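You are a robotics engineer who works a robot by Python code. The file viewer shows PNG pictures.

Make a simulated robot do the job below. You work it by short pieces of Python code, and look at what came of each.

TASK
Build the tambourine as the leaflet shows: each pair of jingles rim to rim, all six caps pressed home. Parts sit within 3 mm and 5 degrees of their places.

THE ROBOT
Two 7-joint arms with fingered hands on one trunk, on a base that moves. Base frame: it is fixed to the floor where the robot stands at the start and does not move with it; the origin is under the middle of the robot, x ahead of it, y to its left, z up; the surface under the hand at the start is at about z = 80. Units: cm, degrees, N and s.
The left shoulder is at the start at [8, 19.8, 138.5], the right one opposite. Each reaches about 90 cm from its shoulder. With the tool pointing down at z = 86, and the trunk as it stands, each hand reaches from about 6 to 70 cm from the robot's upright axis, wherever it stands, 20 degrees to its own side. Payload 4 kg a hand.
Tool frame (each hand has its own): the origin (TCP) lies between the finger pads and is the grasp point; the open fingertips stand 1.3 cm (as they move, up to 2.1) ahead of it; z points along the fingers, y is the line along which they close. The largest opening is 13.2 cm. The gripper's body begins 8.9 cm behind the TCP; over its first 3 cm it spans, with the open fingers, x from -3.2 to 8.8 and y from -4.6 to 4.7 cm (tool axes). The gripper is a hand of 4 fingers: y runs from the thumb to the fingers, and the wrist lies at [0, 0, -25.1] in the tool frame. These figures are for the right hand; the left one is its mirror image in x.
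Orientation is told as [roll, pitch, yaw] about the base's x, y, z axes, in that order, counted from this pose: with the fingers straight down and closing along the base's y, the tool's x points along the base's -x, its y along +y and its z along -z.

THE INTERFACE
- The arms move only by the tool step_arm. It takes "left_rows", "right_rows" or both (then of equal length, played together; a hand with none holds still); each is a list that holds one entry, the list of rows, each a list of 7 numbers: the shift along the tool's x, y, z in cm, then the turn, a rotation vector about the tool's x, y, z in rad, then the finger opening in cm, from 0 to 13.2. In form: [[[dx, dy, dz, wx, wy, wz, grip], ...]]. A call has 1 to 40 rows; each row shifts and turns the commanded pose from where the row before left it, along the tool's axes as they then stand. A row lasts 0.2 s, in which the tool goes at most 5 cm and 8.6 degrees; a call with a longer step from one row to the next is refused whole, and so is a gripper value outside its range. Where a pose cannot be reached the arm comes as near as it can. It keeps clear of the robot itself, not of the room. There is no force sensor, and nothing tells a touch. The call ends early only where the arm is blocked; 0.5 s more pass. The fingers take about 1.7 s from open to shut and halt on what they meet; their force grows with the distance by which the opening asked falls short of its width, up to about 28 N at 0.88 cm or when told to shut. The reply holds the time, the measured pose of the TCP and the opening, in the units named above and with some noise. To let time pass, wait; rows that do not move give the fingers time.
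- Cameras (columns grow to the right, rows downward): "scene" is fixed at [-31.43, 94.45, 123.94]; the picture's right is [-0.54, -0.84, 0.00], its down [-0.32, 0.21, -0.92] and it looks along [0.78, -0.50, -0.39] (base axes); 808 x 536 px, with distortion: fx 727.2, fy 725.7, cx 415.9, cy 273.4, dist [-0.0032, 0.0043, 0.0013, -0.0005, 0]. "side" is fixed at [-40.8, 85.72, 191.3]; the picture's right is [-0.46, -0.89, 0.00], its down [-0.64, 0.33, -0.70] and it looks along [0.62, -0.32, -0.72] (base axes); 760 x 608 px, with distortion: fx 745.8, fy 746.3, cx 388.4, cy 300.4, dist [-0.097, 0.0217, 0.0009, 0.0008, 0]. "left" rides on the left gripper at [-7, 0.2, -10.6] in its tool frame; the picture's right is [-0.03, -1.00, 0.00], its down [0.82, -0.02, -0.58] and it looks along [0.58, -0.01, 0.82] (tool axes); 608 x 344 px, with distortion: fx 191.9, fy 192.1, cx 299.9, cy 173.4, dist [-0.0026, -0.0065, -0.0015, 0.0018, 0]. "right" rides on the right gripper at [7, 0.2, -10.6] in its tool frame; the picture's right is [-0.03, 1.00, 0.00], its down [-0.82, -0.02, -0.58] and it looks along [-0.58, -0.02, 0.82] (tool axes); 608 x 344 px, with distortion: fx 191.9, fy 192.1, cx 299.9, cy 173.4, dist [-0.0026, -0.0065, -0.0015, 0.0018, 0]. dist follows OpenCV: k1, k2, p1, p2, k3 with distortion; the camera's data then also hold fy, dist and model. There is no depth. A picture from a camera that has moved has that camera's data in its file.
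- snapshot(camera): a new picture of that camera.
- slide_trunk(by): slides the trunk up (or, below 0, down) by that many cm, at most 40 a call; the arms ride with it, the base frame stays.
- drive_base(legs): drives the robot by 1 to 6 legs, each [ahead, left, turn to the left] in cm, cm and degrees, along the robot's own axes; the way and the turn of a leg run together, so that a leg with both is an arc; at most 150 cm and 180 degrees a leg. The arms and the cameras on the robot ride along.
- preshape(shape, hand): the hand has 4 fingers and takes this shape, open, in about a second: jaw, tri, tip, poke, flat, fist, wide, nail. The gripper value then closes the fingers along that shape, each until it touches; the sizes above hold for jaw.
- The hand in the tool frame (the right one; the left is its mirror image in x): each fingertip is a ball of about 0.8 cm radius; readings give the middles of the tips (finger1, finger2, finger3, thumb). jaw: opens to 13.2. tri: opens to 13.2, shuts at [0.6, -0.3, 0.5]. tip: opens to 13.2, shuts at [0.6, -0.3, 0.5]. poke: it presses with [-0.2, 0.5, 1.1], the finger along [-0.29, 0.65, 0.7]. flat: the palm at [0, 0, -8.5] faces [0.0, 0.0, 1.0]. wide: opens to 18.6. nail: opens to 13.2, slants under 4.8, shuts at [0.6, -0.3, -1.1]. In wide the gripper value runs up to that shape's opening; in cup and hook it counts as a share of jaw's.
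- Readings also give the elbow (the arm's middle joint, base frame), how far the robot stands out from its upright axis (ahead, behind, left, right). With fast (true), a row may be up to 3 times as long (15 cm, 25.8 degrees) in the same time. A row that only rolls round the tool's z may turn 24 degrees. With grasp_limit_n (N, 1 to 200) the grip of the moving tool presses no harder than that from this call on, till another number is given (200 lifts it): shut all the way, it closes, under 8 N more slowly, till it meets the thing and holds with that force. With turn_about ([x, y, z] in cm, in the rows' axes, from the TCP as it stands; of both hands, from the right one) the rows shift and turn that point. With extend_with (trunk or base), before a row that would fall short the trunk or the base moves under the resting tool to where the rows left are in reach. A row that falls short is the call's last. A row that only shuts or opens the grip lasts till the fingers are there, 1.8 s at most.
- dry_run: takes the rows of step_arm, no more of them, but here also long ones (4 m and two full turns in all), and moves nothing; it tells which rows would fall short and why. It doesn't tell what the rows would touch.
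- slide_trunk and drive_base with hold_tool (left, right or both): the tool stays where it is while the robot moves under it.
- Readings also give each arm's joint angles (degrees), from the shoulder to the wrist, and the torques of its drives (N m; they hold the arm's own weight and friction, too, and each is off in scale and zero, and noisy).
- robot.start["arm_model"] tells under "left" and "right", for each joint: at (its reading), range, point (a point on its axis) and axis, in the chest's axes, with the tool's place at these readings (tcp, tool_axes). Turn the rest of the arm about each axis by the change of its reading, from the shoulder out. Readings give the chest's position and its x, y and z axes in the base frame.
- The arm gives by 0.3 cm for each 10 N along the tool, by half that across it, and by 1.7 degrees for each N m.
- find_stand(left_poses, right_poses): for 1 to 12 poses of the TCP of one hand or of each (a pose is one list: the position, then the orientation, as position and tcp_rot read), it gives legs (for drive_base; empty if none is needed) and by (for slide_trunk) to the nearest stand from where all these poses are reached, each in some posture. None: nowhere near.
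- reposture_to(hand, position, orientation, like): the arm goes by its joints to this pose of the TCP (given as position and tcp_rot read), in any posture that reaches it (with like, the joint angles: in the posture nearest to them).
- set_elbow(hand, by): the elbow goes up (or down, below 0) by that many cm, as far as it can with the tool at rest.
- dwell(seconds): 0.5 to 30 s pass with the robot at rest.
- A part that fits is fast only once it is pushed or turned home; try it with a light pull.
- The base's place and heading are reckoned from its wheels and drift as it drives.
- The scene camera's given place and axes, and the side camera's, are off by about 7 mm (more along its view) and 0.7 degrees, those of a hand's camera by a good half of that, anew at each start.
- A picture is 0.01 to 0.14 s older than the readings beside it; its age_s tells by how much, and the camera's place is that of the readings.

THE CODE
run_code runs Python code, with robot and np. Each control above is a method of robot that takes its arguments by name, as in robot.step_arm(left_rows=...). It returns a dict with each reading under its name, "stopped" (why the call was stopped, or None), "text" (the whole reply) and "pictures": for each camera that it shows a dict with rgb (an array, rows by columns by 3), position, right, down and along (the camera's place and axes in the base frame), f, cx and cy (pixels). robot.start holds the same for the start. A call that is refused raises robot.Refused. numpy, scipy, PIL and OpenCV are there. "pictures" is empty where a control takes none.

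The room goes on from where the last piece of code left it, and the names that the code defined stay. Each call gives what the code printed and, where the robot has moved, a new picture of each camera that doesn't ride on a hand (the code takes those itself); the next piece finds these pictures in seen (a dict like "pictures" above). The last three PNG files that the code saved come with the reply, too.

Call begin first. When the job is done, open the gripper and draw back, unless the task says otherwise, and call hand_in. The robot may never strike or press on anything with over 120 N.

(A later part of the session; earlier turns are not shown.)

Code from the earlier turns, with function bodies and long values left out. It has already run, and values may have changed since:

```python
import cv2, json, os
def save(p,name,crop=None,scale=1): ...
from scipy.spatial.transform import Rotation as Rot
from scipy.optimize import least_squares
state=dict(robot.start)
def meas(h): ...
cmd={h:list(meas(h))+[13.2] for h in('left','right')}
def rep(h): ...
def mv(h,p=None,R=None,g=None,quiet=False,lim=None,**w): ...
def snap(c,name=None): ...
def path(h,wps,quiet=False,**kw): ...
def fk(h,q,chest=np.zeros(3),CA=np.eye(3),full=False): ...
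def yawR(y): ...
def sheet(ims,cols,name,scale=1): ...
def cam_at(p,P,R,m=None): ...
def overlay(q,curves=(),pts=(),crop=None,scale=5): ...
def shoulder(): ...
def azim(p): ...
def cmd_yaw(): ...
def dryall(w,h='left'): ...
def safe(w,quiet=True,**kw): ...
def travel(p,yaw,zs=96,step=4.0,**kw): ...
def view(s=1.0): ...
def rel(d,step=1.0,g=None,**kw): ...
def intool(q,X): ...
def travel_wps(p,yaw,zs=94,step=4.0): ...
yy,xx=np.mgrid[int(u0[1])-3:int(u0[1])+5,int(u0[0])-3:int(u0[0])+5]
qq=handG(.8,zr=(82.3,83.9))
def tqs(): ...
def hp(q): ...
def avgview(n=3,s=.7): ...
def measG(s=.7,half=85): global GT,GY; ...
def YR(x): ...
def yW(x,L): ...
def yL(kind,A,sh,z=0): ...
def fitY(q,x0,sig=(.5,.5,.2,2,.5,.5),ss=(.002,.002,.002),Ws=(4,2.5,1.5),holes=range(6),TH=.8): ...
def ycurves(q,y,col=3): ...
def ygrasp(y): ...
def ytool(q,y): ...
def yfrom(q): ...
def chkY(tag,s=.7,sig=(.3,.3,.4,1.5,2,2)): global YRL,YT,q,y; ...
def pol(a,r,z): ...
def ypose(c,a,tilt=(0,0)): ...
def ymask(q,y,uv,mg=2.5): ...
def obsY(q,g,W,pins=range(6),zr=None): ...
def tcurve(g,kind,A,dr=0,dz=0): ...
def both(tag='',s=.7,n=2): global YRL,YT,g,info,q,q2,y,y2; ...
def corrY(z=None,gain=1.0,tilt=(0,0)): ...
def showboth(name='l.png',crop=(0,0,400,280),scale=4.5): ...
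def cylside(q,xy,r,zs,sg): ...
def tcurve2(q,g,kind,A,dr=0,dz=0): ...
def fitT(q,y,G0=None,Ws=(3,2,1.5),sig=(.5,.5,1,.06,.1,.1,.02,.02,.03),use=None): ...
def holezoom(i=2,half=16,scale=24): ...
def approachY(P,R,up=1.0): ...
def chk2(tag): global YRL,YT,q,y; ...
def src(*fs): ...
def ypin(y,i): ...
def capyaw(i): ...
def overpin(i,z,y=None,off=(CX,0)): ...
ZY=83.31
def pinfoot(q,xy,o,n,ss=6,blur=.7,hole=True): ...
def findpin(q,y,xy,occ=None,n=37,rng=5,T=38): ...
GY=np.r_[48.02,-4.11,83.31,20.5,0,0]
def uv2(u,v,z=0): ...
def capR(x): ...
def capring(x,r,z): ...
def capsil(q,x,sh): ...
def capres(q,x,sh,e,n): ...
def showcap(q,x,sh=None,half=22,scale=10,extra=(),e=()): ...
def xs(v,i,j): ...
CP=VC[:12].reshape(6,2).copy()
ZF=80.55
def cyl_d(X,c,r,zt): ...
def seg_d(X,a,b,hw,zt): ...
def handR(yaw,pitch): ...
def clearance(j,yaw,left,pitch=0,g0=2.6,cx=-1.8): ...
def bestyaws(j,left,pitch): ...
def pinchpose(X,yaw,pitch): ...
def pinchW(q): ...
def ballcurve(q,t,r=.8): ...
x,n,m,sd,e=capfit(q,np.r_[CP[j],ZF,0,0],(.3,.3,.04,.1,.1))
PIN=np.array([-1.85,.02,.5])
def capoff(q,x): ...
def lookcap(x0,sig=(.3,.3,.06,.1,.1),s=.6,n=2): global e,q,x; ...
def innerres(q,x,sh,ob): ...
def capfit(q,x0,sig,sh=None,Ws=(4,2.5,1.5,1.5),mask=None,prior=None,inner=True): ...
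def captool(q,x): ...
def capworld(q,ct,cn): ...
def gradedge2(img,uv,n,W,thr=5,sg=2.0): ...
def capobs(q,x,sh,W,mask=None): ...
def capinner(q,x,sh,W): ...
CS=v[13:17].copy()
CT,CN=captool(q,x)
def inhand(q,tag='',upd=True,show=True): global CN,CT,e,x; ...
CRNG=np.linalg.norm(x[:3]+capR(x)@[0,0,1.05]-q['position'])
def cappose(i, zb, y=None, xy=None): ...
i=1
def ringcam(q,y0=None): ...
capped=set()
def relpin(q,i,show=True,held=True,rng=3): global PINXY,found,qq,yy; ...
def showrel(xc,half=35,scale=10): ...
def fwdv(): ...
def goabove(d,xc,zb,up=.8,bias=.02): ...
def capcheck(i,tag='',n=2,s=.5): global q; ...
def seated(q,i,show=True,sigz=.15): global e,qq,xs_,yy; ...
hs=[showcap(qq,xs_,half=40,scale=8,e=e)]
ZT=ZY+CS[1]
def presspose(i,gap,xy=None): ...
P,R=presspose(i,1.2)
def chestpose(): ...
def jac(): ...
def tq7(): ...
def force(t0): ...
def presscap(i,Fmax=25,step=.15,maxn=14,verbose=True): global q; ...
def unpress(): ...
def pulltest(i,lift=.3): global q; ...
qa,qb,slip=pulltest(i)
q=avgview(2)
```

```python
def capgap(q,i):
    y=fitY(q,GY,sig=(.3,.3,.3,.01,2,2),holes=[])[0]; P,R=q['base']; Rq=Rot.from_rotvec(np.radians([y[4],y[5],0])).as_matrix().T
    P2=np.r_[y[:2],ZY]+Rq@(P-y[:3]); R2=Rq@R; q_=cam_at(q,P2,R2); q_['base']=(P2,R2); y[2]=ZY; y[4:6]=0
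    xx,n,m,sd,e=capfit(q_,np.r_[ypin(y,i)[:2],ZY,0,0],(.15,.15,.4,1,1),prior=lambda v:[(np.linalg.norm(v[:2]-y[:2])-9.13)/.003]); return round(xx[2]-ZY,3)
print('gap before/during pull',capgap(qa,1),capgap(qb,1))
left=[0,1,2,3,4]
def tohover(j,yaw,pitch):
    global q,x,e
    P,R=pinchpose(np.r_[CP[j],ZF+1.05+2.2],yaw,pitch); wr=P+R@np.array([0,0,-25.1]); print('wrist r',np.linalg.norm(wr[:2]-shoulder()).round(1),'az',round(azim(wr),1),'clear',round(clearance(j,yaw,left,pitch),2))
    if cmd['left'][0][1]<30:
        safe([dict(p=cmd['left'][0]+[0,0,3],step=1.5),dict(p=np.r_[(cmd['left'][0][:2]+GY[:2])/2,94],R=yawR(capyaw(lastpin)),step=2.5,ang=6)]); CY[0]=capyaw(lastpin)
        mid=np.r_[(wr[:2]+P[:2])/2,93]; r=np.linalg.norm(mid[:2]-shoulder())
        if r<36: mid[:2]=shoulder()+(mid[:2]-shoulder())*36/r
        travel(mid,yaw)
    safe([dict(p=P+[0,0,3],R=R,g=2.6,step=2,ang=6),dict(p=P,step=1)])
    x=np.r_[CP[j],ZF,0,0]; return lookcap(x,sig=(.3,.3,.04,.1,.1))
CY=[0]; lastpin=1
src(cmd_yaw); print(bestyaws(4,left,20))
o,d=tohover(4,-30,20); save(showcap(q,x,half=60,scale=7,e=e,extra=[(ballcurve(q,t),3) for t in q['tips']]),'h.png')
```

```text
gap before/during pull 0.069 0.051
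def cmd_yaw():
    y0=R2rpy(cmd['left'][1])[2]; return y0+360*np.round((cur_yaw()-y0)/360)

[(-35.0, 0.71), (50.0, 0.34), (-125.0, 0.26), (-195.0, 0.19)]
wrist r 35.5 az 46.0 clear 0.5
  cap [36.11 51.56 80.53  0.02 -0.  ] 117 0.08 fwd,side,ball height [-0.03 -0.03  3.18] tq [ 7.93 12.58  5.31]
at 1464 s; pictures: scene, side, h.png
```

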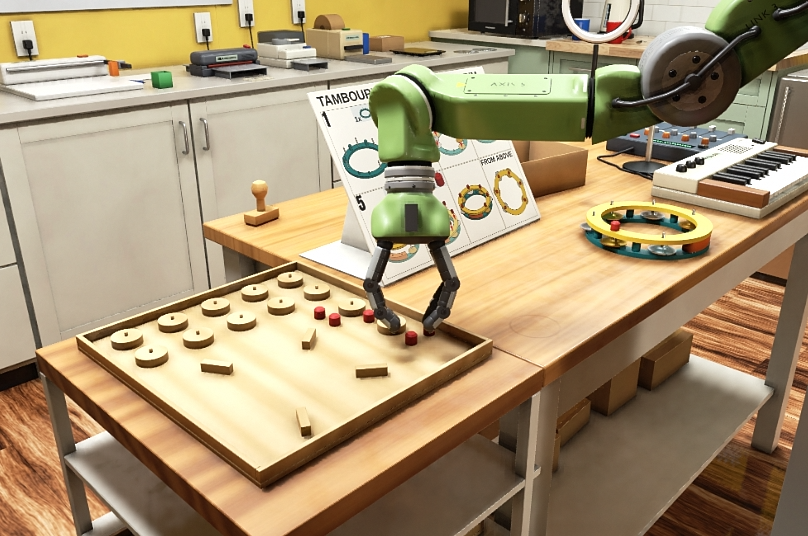

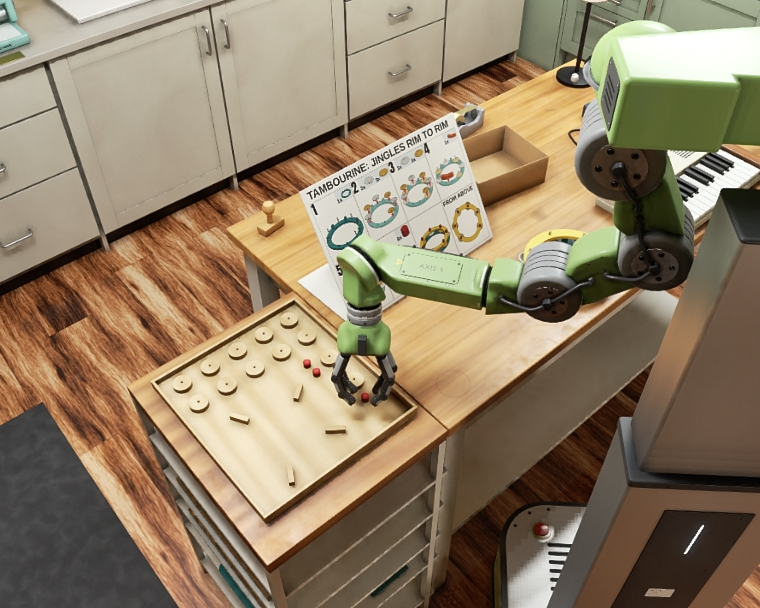

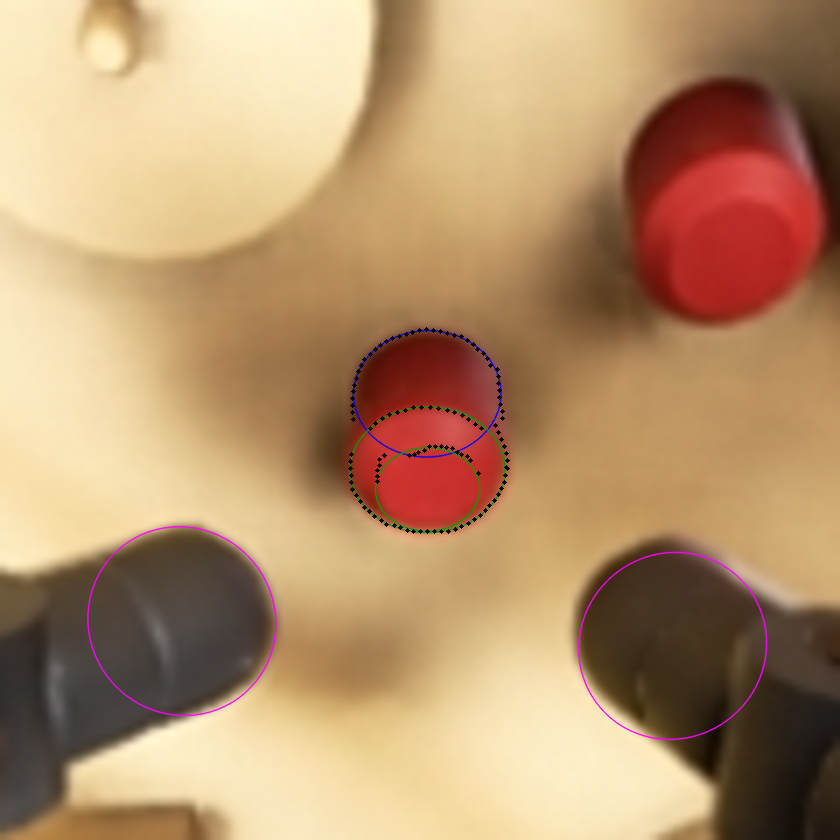

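```python
def pick(j):
    global q,x,e,CT,CN,CRNG
    o,d=capoff(q,x); tgt=cmd['left'][0]+np.r_[d[:2],0]+[0,0,1.25-o[2]]
    path('left',[dict(p=tgt+[0,0,1.2],step=.5),dict(p=tgt,step=.35)],quiet=True); o,d=lookcap(x,sig=(.3,.3,.04,.1,.1))
    for k in range(2):
        if abs(o[0])<.07 and abs(o[1])<.13: break
        tgt=cmd['left'][0]+.8*np.r_[d[:2],0]; path('left',[dict(p=tgt+[0,0,.7],step=.5),dict(p=tgt,step=.35)],quiet=True); o,d=lookcap(x,sig=(.3,.3,.04,.1,.1))
    T0=tqs()
    for k in range(5):
        rel([0,0,-.09],.1); o,d=lookcap(x,n=1,s=.5,sig=(.3,.3,.04,.1,.1))
        if (tqs()-T0)[1:].sum()<-.6 or o[2]<.9: break
    rel([0,0,.05+.04*max(0,-(tqs()-T0)[1:].sum()-.6)],.13); x0=x.copy()
    assert abs(o[0])<.14 and o[2]<1.2
    mv('left',g=0,lim=6,quiet=True); o,d=lookcap(np.r_[x[:2],x0[2],0,0],sig=(.3,.3,.02,3,3))
    CT,CN=captool(q,x); CRNG=np.linalg.norm(x[:3]+capR(x)@[0,0,1.05]-q['position']); print('  range',round(CRNG,3)); CRNG=.5*(CRNG+11.77); hs=[showcap(q,x,half=35,scale=8,e=e)]
    rel([0,0,.35],.2); q=avgview(2,1.0); inhand(q,'lift'); hs.append(showcap(q,x,half=35,scale=8,e=e)); q=avgview(2,1.5); inhand(q,'wait'); hs.append(showcap(q,x,half=35,scale=8,e=e)); sheet(hs,3,'h.png')
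pick(4)
```

```text
cap [36.23 51.46 80.46  0.   -0.  ] 134 0.12 fwd,side,ball height [-0.15 -0.05  1.18] tq [ 8.17 12.43  5.17]
  cap [36.16 51.49 80.52 -0.03 -0.01] 129 0.12 fwd,side,ball height [0.14 0.09 1.19] tq [ 8.25 12.43  5.18]
  cap [36.16 51.5  80.49 -0.04 -0.02] 130 0.08 fwd,side,ball height [ 0.02 -0.02  1.23] tq [ 8.08 12.43  5.18]
  cap [36.22 51.54 80.5  -0.05 -0.05] 128 0.08 fwd,side,ball height [ 0.   -0.03  1.11] tq [ 8.25 12.39  5.19]
  cap [36.23 51.53 80.51 -0.05 -0.08] 129 0.08 fwd,side,ball height [-0.   -0.04  1.11] tq [ 8.23 12.36  5.08]
  cap [36.23 51.52 80.51 -0.1  -0.1 ] 130 0.1 fwd,side,ball height [-0.02  0.    1.08] tq [ 6.2  11.07  4.59]
  cap [36.25 51.41 80.51  0.18 -0.54] 102 0.07 fwd,side,ball height [-0.11 -0.07  1.1 ] tq [ 7.9  11.43  4.51]
  range 11.733
lift CT [-2.32 -0.03  1.52] pitch 20.4 roll 0.6 bias 0.05 56 grip 0.74
wait CT [-2.32 -0.02  1.52] pitch 20.2 roll -0.3 bias 0.06 57 grip 0.74
at 1478 s; pictures: scene, side, h.png
```

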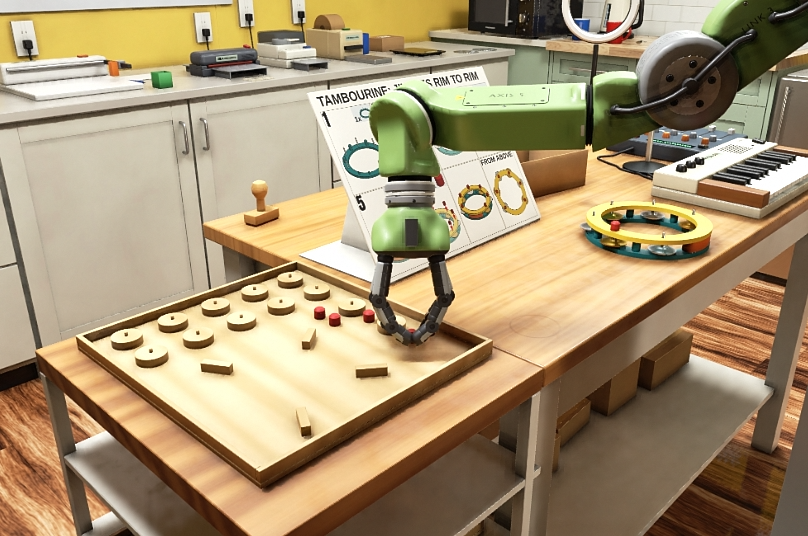

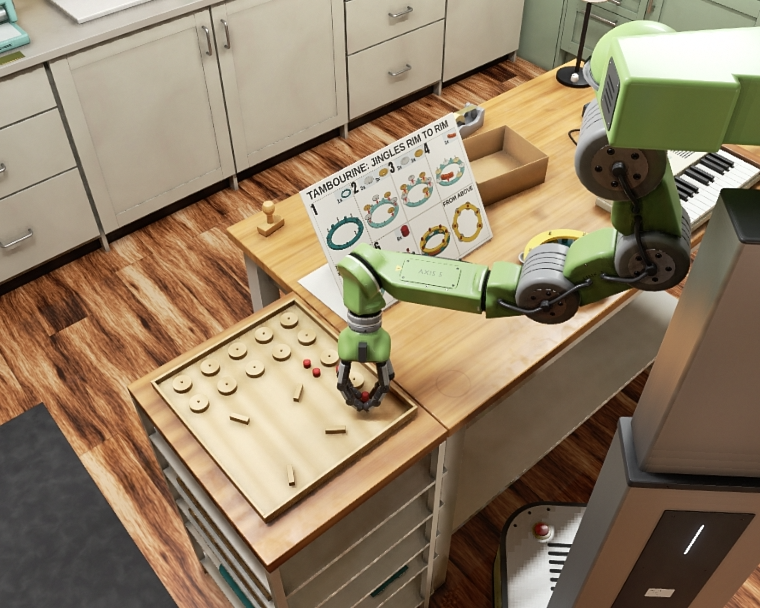

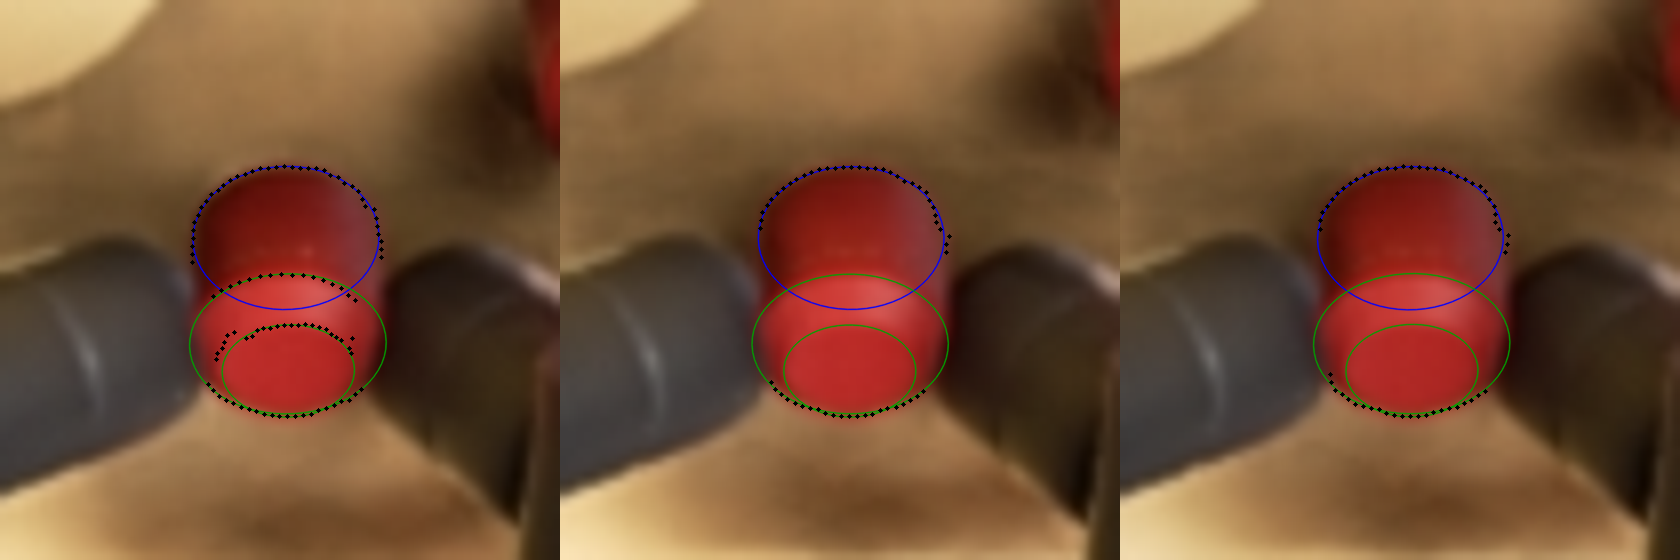

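```python
noff={}
def relpin(q,i,show=True,held=True,rng=3,calib=False):
    global qq,yy,PINXY,found,noff
    qq,yy,inf=ringcam(q); found={}; xc=capworld(qq,CT,CN)
    hull=cv2.convexHull(capsil(qq,xc,CS).astype(np.float32)) if held else None
    occ=(lambda uv:np.array([cv2.pointPolygonTest(hull,(float(a),float(b)),True)<-2 for a,b in uv])) if held else None
    if calib: noff={}
    for k in range(6):
        if abs(k-i)>1: continue
        if k in capped:
            xx,n,m,sd,e_=capfit(qq,np.r_[ypin(yy,k)[:2],ZY,0,0],(.3,.3,.01,1,1))
            if n>40: found[k]=dict(xy=xx[:2])
            continue
        if k==i and xc[2]<85: continue
        r=findpin(qq,yy,ypin(yy,k)[:2],occ=occ if k==i else None,rng=rng,T=60)
        if r is not None and r['q']>.3: found[k]=r
    def mod(v): return np.array([ypin(np.r_[yy[:2]+v[:2],ZY,yy[3]+v[2],0,0],k)[:2] for k in range(6)])
    sg=lambda k:(.012 if k==i else (.08 if k in capped else .035)) if calib else .02
    def f(v): M=mod(v); return np.r_[np.concatenate([(M[k]+noff.get(k,0)-r['xy'])/sg(k) for k,r in found.items()]+[np.zeros(0)]),v/[.04,.04,1.0]]
    v=least_squares(f,np.zeros(3)).x; M=mod(v); PINXY=M[i]; yy[3]+=v[2]
    R=qq['base'][1]; fw=R[:2,0]/np.linalg.norm(R[:2,0]); sd_=R[:2,1]; d=PINXY-xc[:2]
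    if show: print('  pin-cap fwd %.3f side %.3f  bottom z %.2f tilt'%(d@fw,d@sd_,xc[2]),xc[3:].round(1),'ring',yy[:2],yy[3].round(2),'dz %.2f'%inf[0],'res',{k:'%.2f,%.2f'%((r['xy']-M[k])@fw,(r['xy']-M[k])@sd_) for k,r in found.items()},'v %.2f,%.2f'%(v[:2]@fw,v[:2]@sd_),'tq',tqs())
    if calib: noff={k:r['xy']-M[k] for k,r in found.items()}; assert i in found
    return np.r_[d,0],xc
def carry(i,j):
    global q,lastpin
    yaw=cmd_yaw(); rel([0,0,2],.6); rel([0,0,3],1.5); q=view(.5); inhand(q,'up'); left.remove(j)
    P,R=cmd['left'][:2]; wr=P+R@np.array([0,0,-25.1]); mid=np.r_[(wr[:2]+P[:2])/2,P[2]+3]; r=np.linalg.norm(mid[:2]-shoulder())
    if r<36: mid[:2]=shoulder()+(mid[:2]-shoulder())*36/r
    safe([dict(p=mid,R=yawR(yaw),step=2,ang=5)])
    travel(np.r_[GY[:2]+(ypin(GY,i)[:2]-GY[:2])*.4,94],capyaw(i),step=3); q=view(.5); inhand(q,'there'); P,R=cappose(i,85.6); lastpin=i
    safe([dict(p=P+[0,0,3],R=R,step=2,ang=5),dict(p=P,step=.8)]); q=avgview(3); inhand(q,'over'); d,xc=relpin(q,i,calib=True)
    sheet([showrel(xc),overlay(q,[],crop=(130,0,470,200),scale=3.5)],2,'h.png'); return d,xc
i=2; d,xc=carry(i,4)
```

```text
up CT [-2.33 -0.02  1.51] pitch 21.1 roll -0.5 bias -0.12 69 grip 0.74
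there CT [-2.36 -0.    1.55] pitch 19.6 roll 0.3 bias 0.05 63 grip 0.58
over CT [-2.38 -0.09  1.56] pitch 19.5 roll 2.6 bias 0.00 67 grip 0.71
  pin-cap fwd -0.049 side 0.198  bottom z 85.47 tilt [1.6 1.4] ring [48.09 -4.17] 20.56 dz 0.03 res {1: '-0.01,-0.05', 2: '-0.00,0.01', 3: '0.02,-0.04'} v -0.03,-0.00 tq [10.9  13.59  5.43]
at 1491 s; pictures: scene, side
```

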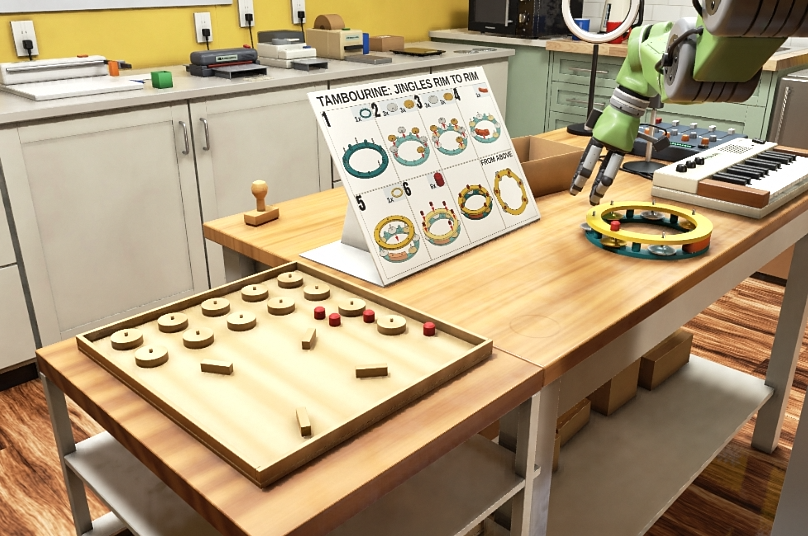

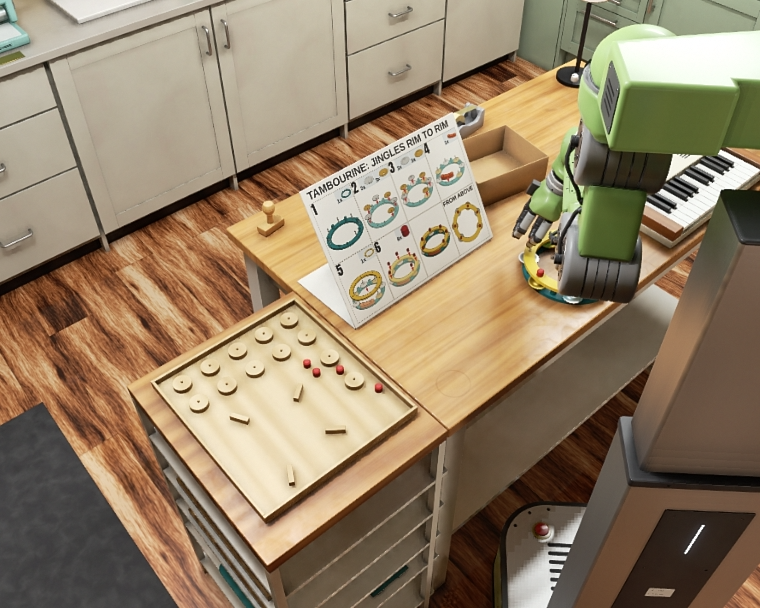

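```python
def insert(i,d,xc,tol=.06):
    global q
    goabove(d,xc,84.5); d,xc=capcheck(i,'a')
    for k in range(3):
        if np.linalg.norm(d+.02*fwdv())<tol+.01*k: break
        goabove(d*.8,xc,84.5,up=.6); d,xc=capcheck(i,'b')
    T0=tqs(); hs=[showrel(xc,30,8)]; CN0=CN.copy(); ok=False
    if np.linalg.norm(d+.02*fwdv())<.09:
        for k,dz in enumerate([xc[2]-84.12,.18,.25,.22,.1,.08,.08,.08]):
            rel([0,0,-dz],.2); d,xc=capcheck(i,'d%d'%k); hs.append(showrel(xc,30,8))
            if xc[2]<83.42: ok=True; break
            if (tqs()-T0)[1:].sum()<-.8 or np.degrees(np.arccos(min(CN@CN0,1)))>5: ok=xc[2]<83.55; break
    sheet(hs[:8],4,'h.png'); print('inserted',ok); return ok,d,xc
ok,d,xc=insert(i,d,xc)
```

```text
a CT [-2.39 -0.1   1.55] pitch 19.8 roll 2.8 bias 0.04 62 grip 0.71
  pin-cap fwd 0.082 side 0.019  bottom z 84.53 tilt [1.6 1.8] ring [48.16 -4.07] 20.69 dz 0.04 res {1: '-0.02,-0.06', 3: '0.01,-0.03'} v -0.04,0.01 tq [11.38 13.53  5.31]
b CT [-2.39 -0.1   1.55] pitch 20.0 roll 2.4 bias 0.05 62 grip 0.73
  pin-cap fwd 0.008 side -0.065  bottom z 84.41 tilt [1.2 1.6] ring [48.17 -4.14] 20.65 dz 0.02 res {1: '-0.02,-0.06', 3: '0.01,-0.04'} v -0.03,0.00 tq [11.13 13.56  5.39]
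b CT [-2.38 -0.09  1.55] pitch 20.0 roll 0.1 bias 0.05 66 grip 0.74
  pin-cap fwd -0.121 side -0.067  bottom z 84.53 tilt [-0.5  0. ] ring [48.15 -4.12] 20.67 dz 0.01 res {1: '-0.02,-0.06', 3: '0.01,-0.03'} v -0.03,0.00 tq [11.15 13.53  5.47]
b CT [-2.38 -0.09  1.55] pitch 20.1 roll 0.1 bias 0.07 65 grip 0.74
  pin-cap fwd 0.001 side 0.006  bottom z 84.50 tilt [-0.5  0.1] ring [48.18 -4.03] 20.64 dz 0.03 res {1: '-0.02,-0.06', 3: '0.01,-0.03'} v -0.04,0.00 tq [11.02 13.52  5.47]
d0 CT [-2.38 -0.09  1.54] pitch 20.2 roll 1.9 bias 0.14 56 grip 0.82
  pin-cap fwd 0.008 side -0.006  bottom z 84.14 tilt [0.6 1.3] ring [48.14 -4.06] 20.66 dz -0.03 res {1: '-0.02,-0.04', 3: '0.01,-0.05'} v -0.04,-0.01 tq [11.03 13.52  5.41]
d1 CT [-2.37 -0.09  1.54] pitch 20.2 roll 1.7 bias 0.15 47 grip 0.82
  pin-cap fwd -0.047 side 0.024  bottom z 83.99 tilt [0.5 1.3] ring [48.14 -4.06] 20.68 dz 0.04 res {1: '-0.02,-0.06', 3: '0.01,-0.04'} v -0.04,0.01 tq [11.23 13.41  5.33]
d2 CT [-2.38 -0.1   1.54] pitch 20.4 roll 2.0 bias 0.17 50 grip 0.82
  pin-cap fwd -0.059 side 0.037  bottom z 83.73 tilt [0.6 1.6] ring [48.1  -4.15] 20.66 dz 0.02 res {1: '-0.02,-0.06', 3: '0.01,-0.04'} v -0.04,0.00 tq [11.2  13.36  5.4 ]
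d3 CT [-2.37 -0.09  1.55] pitch 19.9 roll 2.0 bias 0.17 52 grip 0.82
  pin-cap fwd -0.064 side 0.065  bottom z 83.46 tilt [0.9 1.3] ring [48.23 -4.08] 20.67 dz 0.07 res {1: '-0.02,-0.06', 3: '0.01,-0.04'} v -0.04,0.01 tq [11.12 13.43  5.36]
d4 CT [-2.35 -0.09  1.55] pitch 18.6 roll 1.8 bias 0.17 54 grip 0.82
  pin-cap fwd -0.053 side 0.052  bottom z 83.41 tilt [1.8 0.2] ring [48.08 -4.08] 20.62 dz 0.04 res {1: '-0.02,-0.05', 3: '0.01,-0.04'} v -0.04,0.00 tq [11.16 13.36  5.37]
inserted True
at 1504 s; pictures: scene, side, h.png
```

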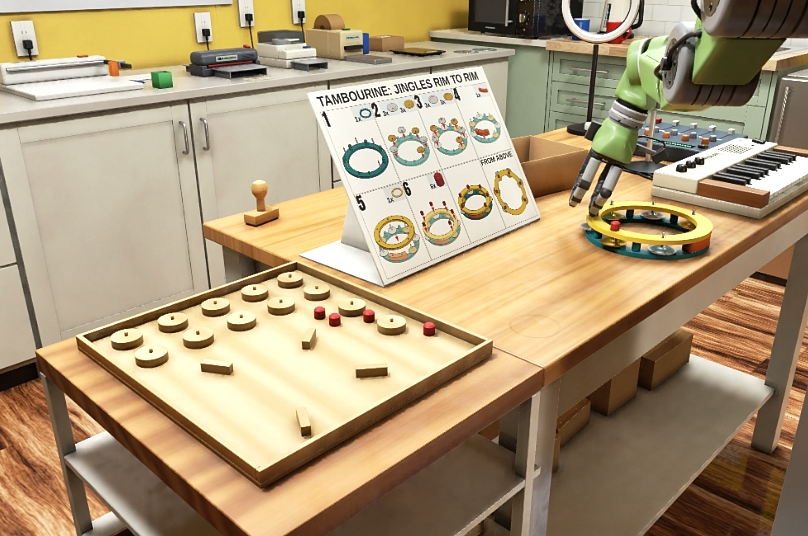

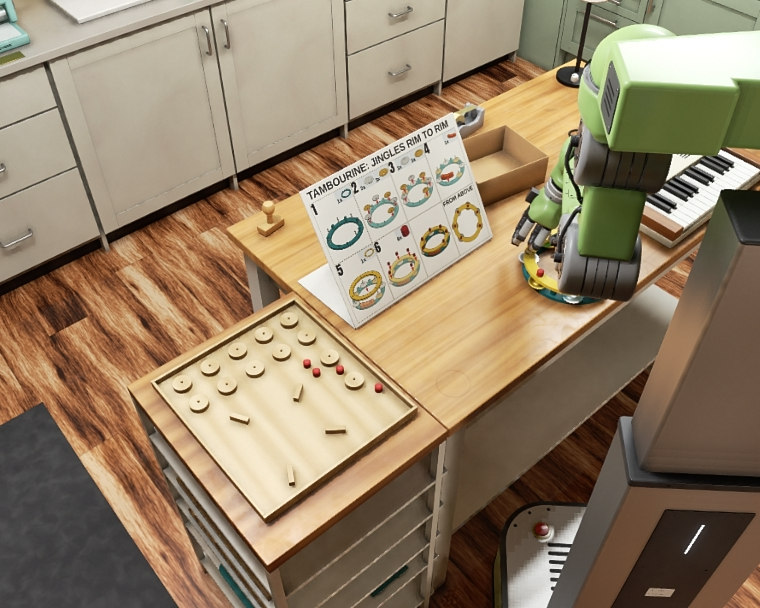

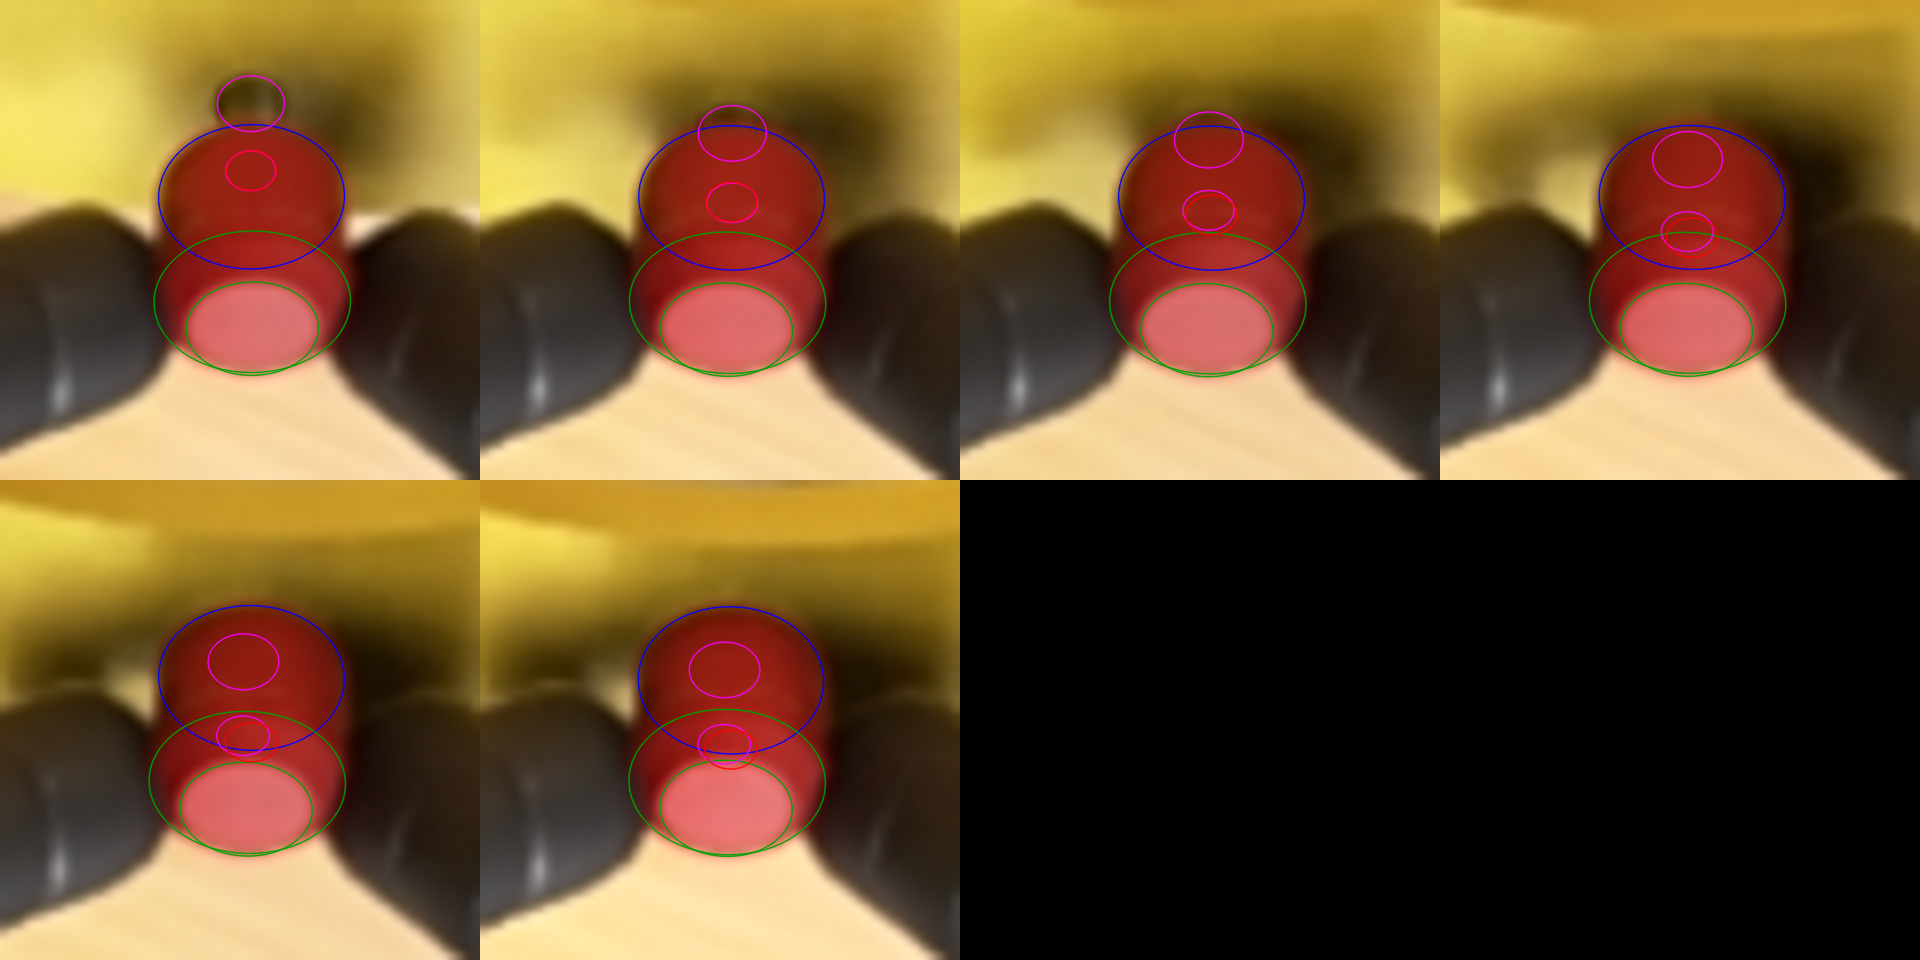

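```python
def release(i):
    global q
    path('left',[dict(g=2.0,n=3),dict(g=3.0,n=2)],quiet=True); rel([0,0,1.5],.5); capped.add(i); q=avgview(2); seated(q,i); GY[:2]=.7*GY[:2]+.3*yy[:2]
    return showcap(qq,xs_,half=40,scale=6,e=e)
def press(i,Fmax=25):
    global q
    P,R=presspose(i,1.4); safe([dict(p=cmd['left'][0]+[0,0,1.5],step=1),dict(p=P+[0,0,1],R=R,step=1.5,ang=5)]); mv('left',g=0,lim=200,quiet=True); path('left',[dict(p=P,step=.4)],quiet=True)
    q=avgview(2); seated(q,i); F=presscap(i,Fmax=Fmax,step=.25,maxn=9); im=overlay(q,[],crop=(260,90,340,170),scale=6); unpress(); return im
def finishcap(i):
    ims_=[release(i)]; assert abs(xs_[2]-ZY)<.25 and np.abs(xs_[3:]).max()<8
    ims_.append(press(i)); qa,qb,slip=pulltest(i,.4); print('gap before/during pull',capgap(qa,i),capgap(qb,i))
    ims_+=[overlay(a,[],crop=(260,90,340,170),scale=6) for a in(qa,qb)]; sheet(ims_,4,'h.png')
finishcap(i)
```

```text
cap 2 bottom [54.53  2.5  83.32] tilt [-0.1 -0.2] n 131 a 20.99 ring [48.16 -4.09] dz 0.05
  cap 2 bottom [54.57  2.48 83.26] tilt [-1.9  1.1] n 93 a 20.86 ring [48.2  -4.08] dz -0.07
  tips over cap: off [-0.05  0.07  0.3 ]
   down 0.25 lag [ 0.2   0.05 -0.03] F [-0.  -0.1  0.4] tips [[-1.86, 0.57, 0.4], [-1.79, -0.28, 0.38]]
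   down 0.50 lag [ 0.05 -0.02  0.16] F [ 0.4 -0.1  4.2] tips [[-1.75, 0.45, 0.42], [-1.81, -0.43, 0.41]]
   down 0.75 lag [0.06 0.04 0.4 ] F [-0.3  0.9  9.3] tips [[-1.75, 0.45, 0.42], [-1.81, -0.43, 0.41]]
   down 1.00 lag [ 0.26 -0.05  0.62] F [-4.7  2.3 14.5] tips [[-1.75, 0.45, 0.42], [-1.81, -0.43, 0.41]]
   down 1.25 lag [ 0.33 -0.03  0.8 ] F [-0.9  0.3 15.2] tips [[-1.78, 0.42, 0.33], [-1.87, -0.14, 0.26]]
   down 1.50 lag [ 0.35 -0.09  0.95] F [-1.5  0.4 19.9] tips [[-1.78, 0.42, 0.33], [-1.87, -0.14, 0.26]]
   down 1.75 lag [ 0.36 -0.11  1.19] F [-1.1  1.9 23.7] tips [[-1.86, 0.33, 0.26], [-1.87, -0.14, 0.26]]
   down 2.00 lag [ 0.33 -0.13  1.42] F [-0.1  1.8 27.1] tips [[-1.85, 0.32, 0.32], [-1.87, -0.14, 0.26]]
  cap 2 bottom [54.73  2.46 83.39] tilt [-0.6 -0.4] n 132 a 20.64 ring [48.33 -4.08] dz 0.02
  hand rose 0.37; ring at the pin fell back from the hand by -0.24; ring tilt [-0.08  0.24] [ 2.19 -3.68] F [ 1.2 -0.1 -4. ]
gap before/during pull 0.096 0.16
at 1539 s; pictures: scene, side, h.png
```

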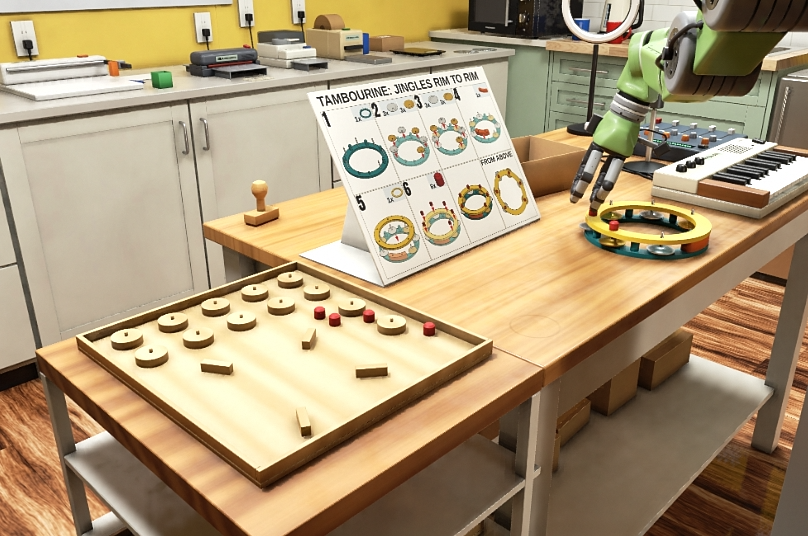

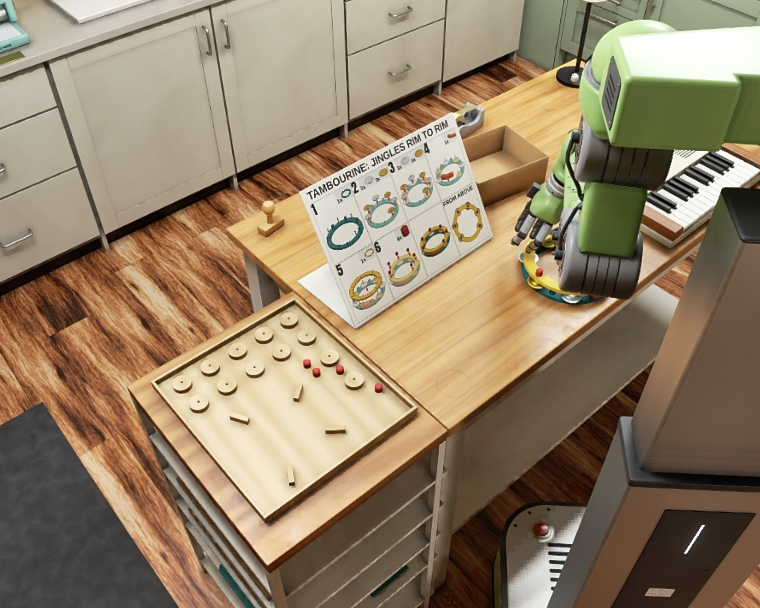

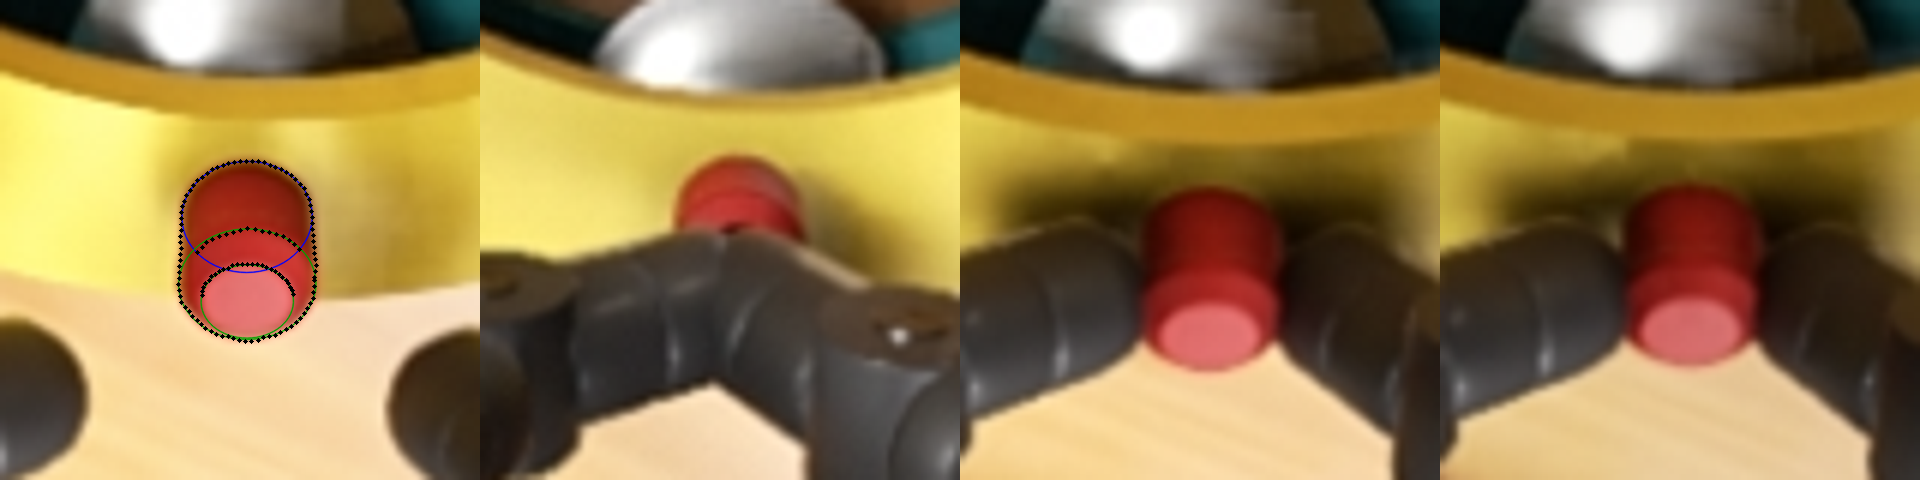

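```python
q=avgview(2); seated(q,2); GY[:2]=yy[:2]
for yaw in(-275,-270,-265,-260,-255,-250,-85,-80,-75,-70,80,85,90,95): print(yaw,round(clearance(3,yaw,left,20),2),end='; ')
print()
def testpick(j,yaw,pitch=20):
    P,R=pinchpose(np.r_[CP[j],ZF+1.05],yaw,pitch); wr=P+R@np.array([0,0,-25.1]); mid=np.r_[(wr[:2]+P[:2])/2,93]; r=np.linalg.norm(mid[:2]-shoulder())
    if r<36: mid[:2]=shoulder()+(mid[:2]-shoulder())*36/r
    keep=[a.copy() if hasattr(a,'copy') else a for a in cmd['left']]; w0=[dict(p=np.r_[(cmd['left'][0][:2]+GY[:2])/2,94],R=yawR(capyaw(lastpin)))]
    cmd['left']=[w0[0]['p'],w0[0]['R'],keep[2]]; w1=travel_wps(mid,yaw,96,4.0); cmd['left']=keep
    print(j,yaw,'wrist r',np.linalg.norm(wr[:2]-shoulder()).round(1),round(azim(wr)),dryall(w0+w1+[dict(p=P+[0,0,5],R=R),dict(p=P)])[:400])
for yaw in(-260,-80,90): testpick(3,yaw)
```

```text
cap 2 bottom [54.64  2.49 83.38] tilt [-0.4  0.2] n 130 a 20.68 ring [48.25 -4.06] dz -0.04
-275 -0.05; -270 0.16; -265 0.36; -260 0.22; -255 0.08; -250 -0.06; -85 -0.01; -80 0.22; -75 0.38; -70 0.13; 80 -0.27; 85 -0.05; 90 0.16; 95 0.36; 
3 -260 wrist r 37.6 61 every row is in reach
left fingertips at the last pose, as now bent (base frame): [[34.7, 47.8, 81.5], [35.3, 44.5, 82.7], [39.8, 45.2, 82.7], [39.3, 48.6, 81.5]]
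3 -80 wrist r 28.1 43 every row is in reach
left fingertips at the last pose, as now bent (base frame): [[39.2, 48.7, 81.5], [38.6, 52.0, 82.7], [34.2, 51.2, 82.7], [34.7, 47.9, 81.5]]
3 90 wrist r 38.3 59 every row is in reach
left fingertips at the last pose, as now bent (base frame): [[34.7, 48.2, 81.5], [34.7, 44.8, 82.7], [39.2, 44.8, 82.7], [39.3, 48.2, 81.5]]
at 1540 s; pictures: scene, side
```

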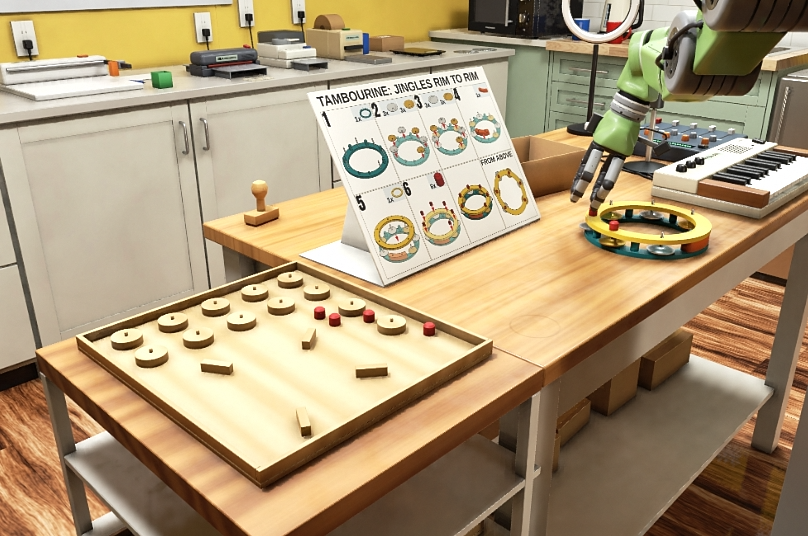

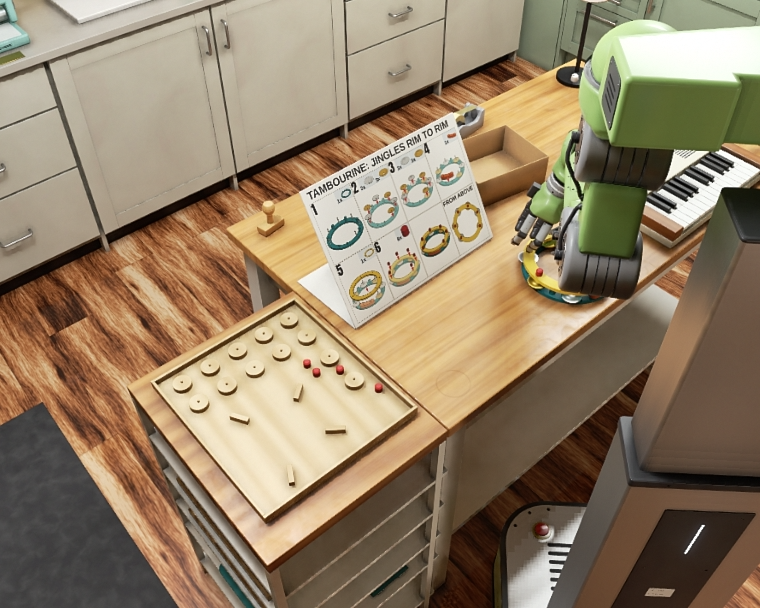

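```python
testpick(3,-264); o,d=tohover(3,-264,20); rep('left'); print(state["left joints allow a turn about the tool's z of"]); save(showcap(q,x,half=70,scale=6,e=e,extra=[(ballcurve(q,t),3) for t in q['tips']]),'h.png')
```

```text
3 -264 wrist r 37.9 60 every row is in reach
left fingertips at the last pose, as now bent (base frame): [[34.7, 48.0, 81.5], [35.1, 44.6, 82.7], [39.6, 45.1, 82.7], [39.3, 48.5, 81.5]]
wrist r 37.9 az 60.3 clear 0.36
  cap [37.1  48.2  80.54  0.02 -0.02] 82 0.06 fwd,side,ball height [ 0.07 -0.14  3.24] tq [ 9.46 11.73  5.13]
left t 1548.9 p [37.11 46.67 84.82] rpy [0.1, 20.3, 96.2] err [-0.09 -0.03 -0.08] rot [-0.31  0.06  0.17] grip 2.58 q [91.3, -13.8, 41.4, 67.5, 70.2, -145.0, -173.6]
[0.0, -360.0]
at 1549 s; pictures: scene, side, h.png
```

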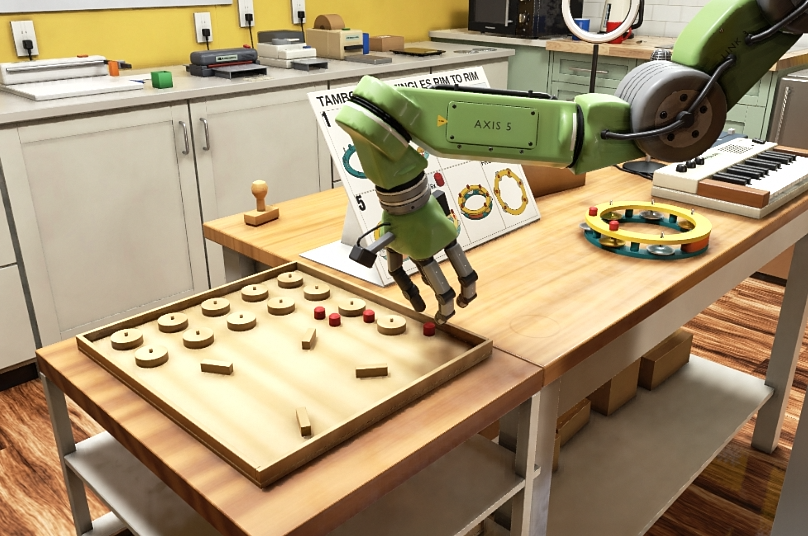

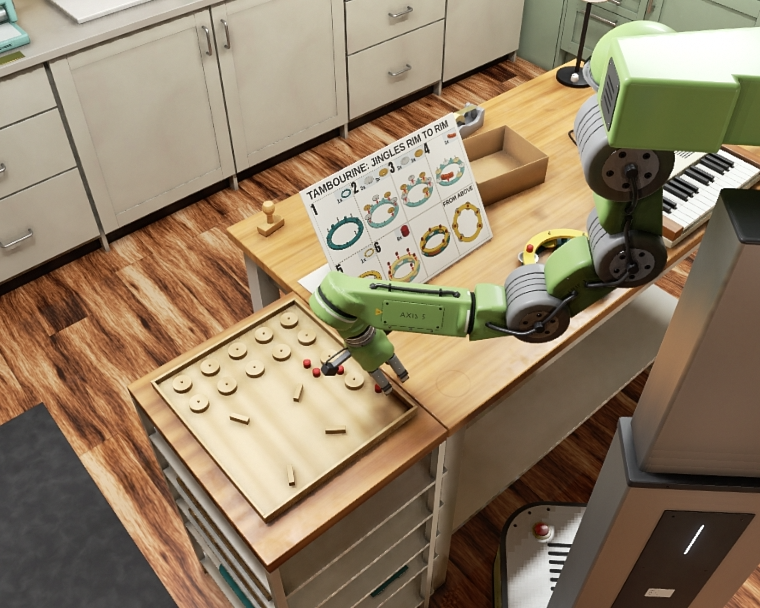

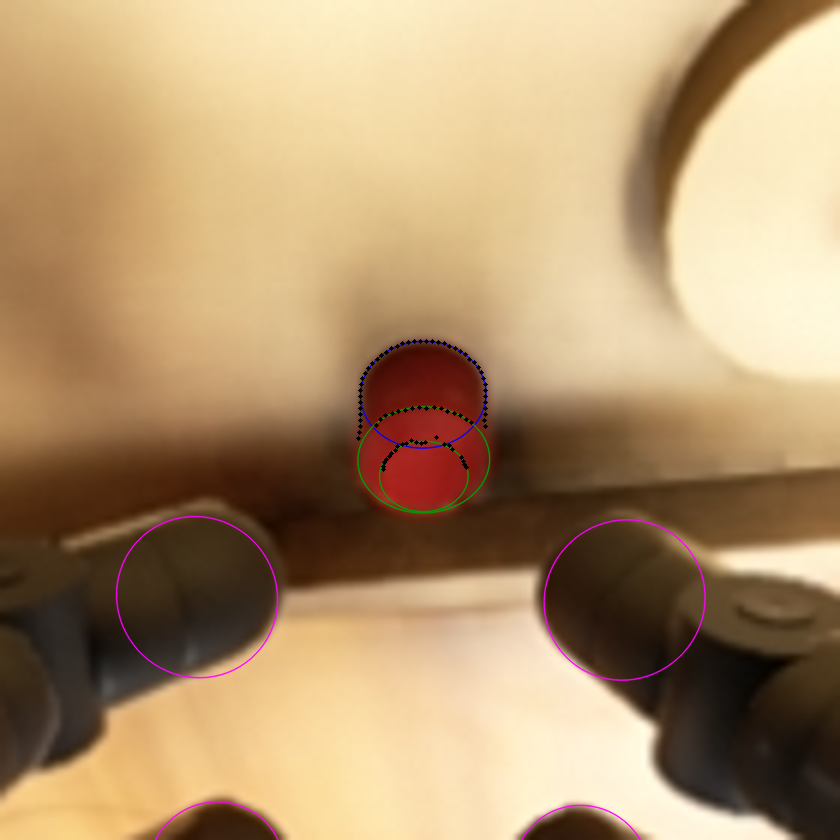

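```python
pick(3); rep('left')
```

```text
cap [37.04 48.28 80.52  0.02  0.  ] 79 0.09 fwd,side,ball height [-0.01  0.05  1.15] tq [ 9.9  10.8   5.17]
  cap [37.02 48.19 80.55  0.06  0.02] 86 0.05 fwd,side,ball height [0.05 0.06 1.17] tq [10.11 10.6   5.1 ]
  cap [37.01 48.23 80.59  0.08  0.01] 69 0.08 fwd,side,ball height [-0.    0.04  1.08] tq [8.58 9.09 4.46]
  cap [36.96 48.32 80.59  0.39 -1.23] 42 0.05 fwd,side,ball height [-0.14  0.06  1.05] tq [10.46 10.5   5.15]
  range 11.671
lift CT [-2.37  0.13  1.5 ] pitch 20.8 roll -0.9 bias 0.03 11 grip 0.64
wait CT [-2.38  0.17  1.5 ] pitch 21.2 roll -2.1 bias 0.00 0 grip 0.64
left t 1558.8 p [37.35 46.68 83.16] rpy [0.2, 20.2, 96.1] err [ 0.01  0.03 -0.04] rot [-0.22  0.17  0.03] grip 0.64 q [91.0, -5.1, 22.8, 78.0, 71.2, -146.1, -172.3]
at 1559 s; pictures: scene, side, h.png
```

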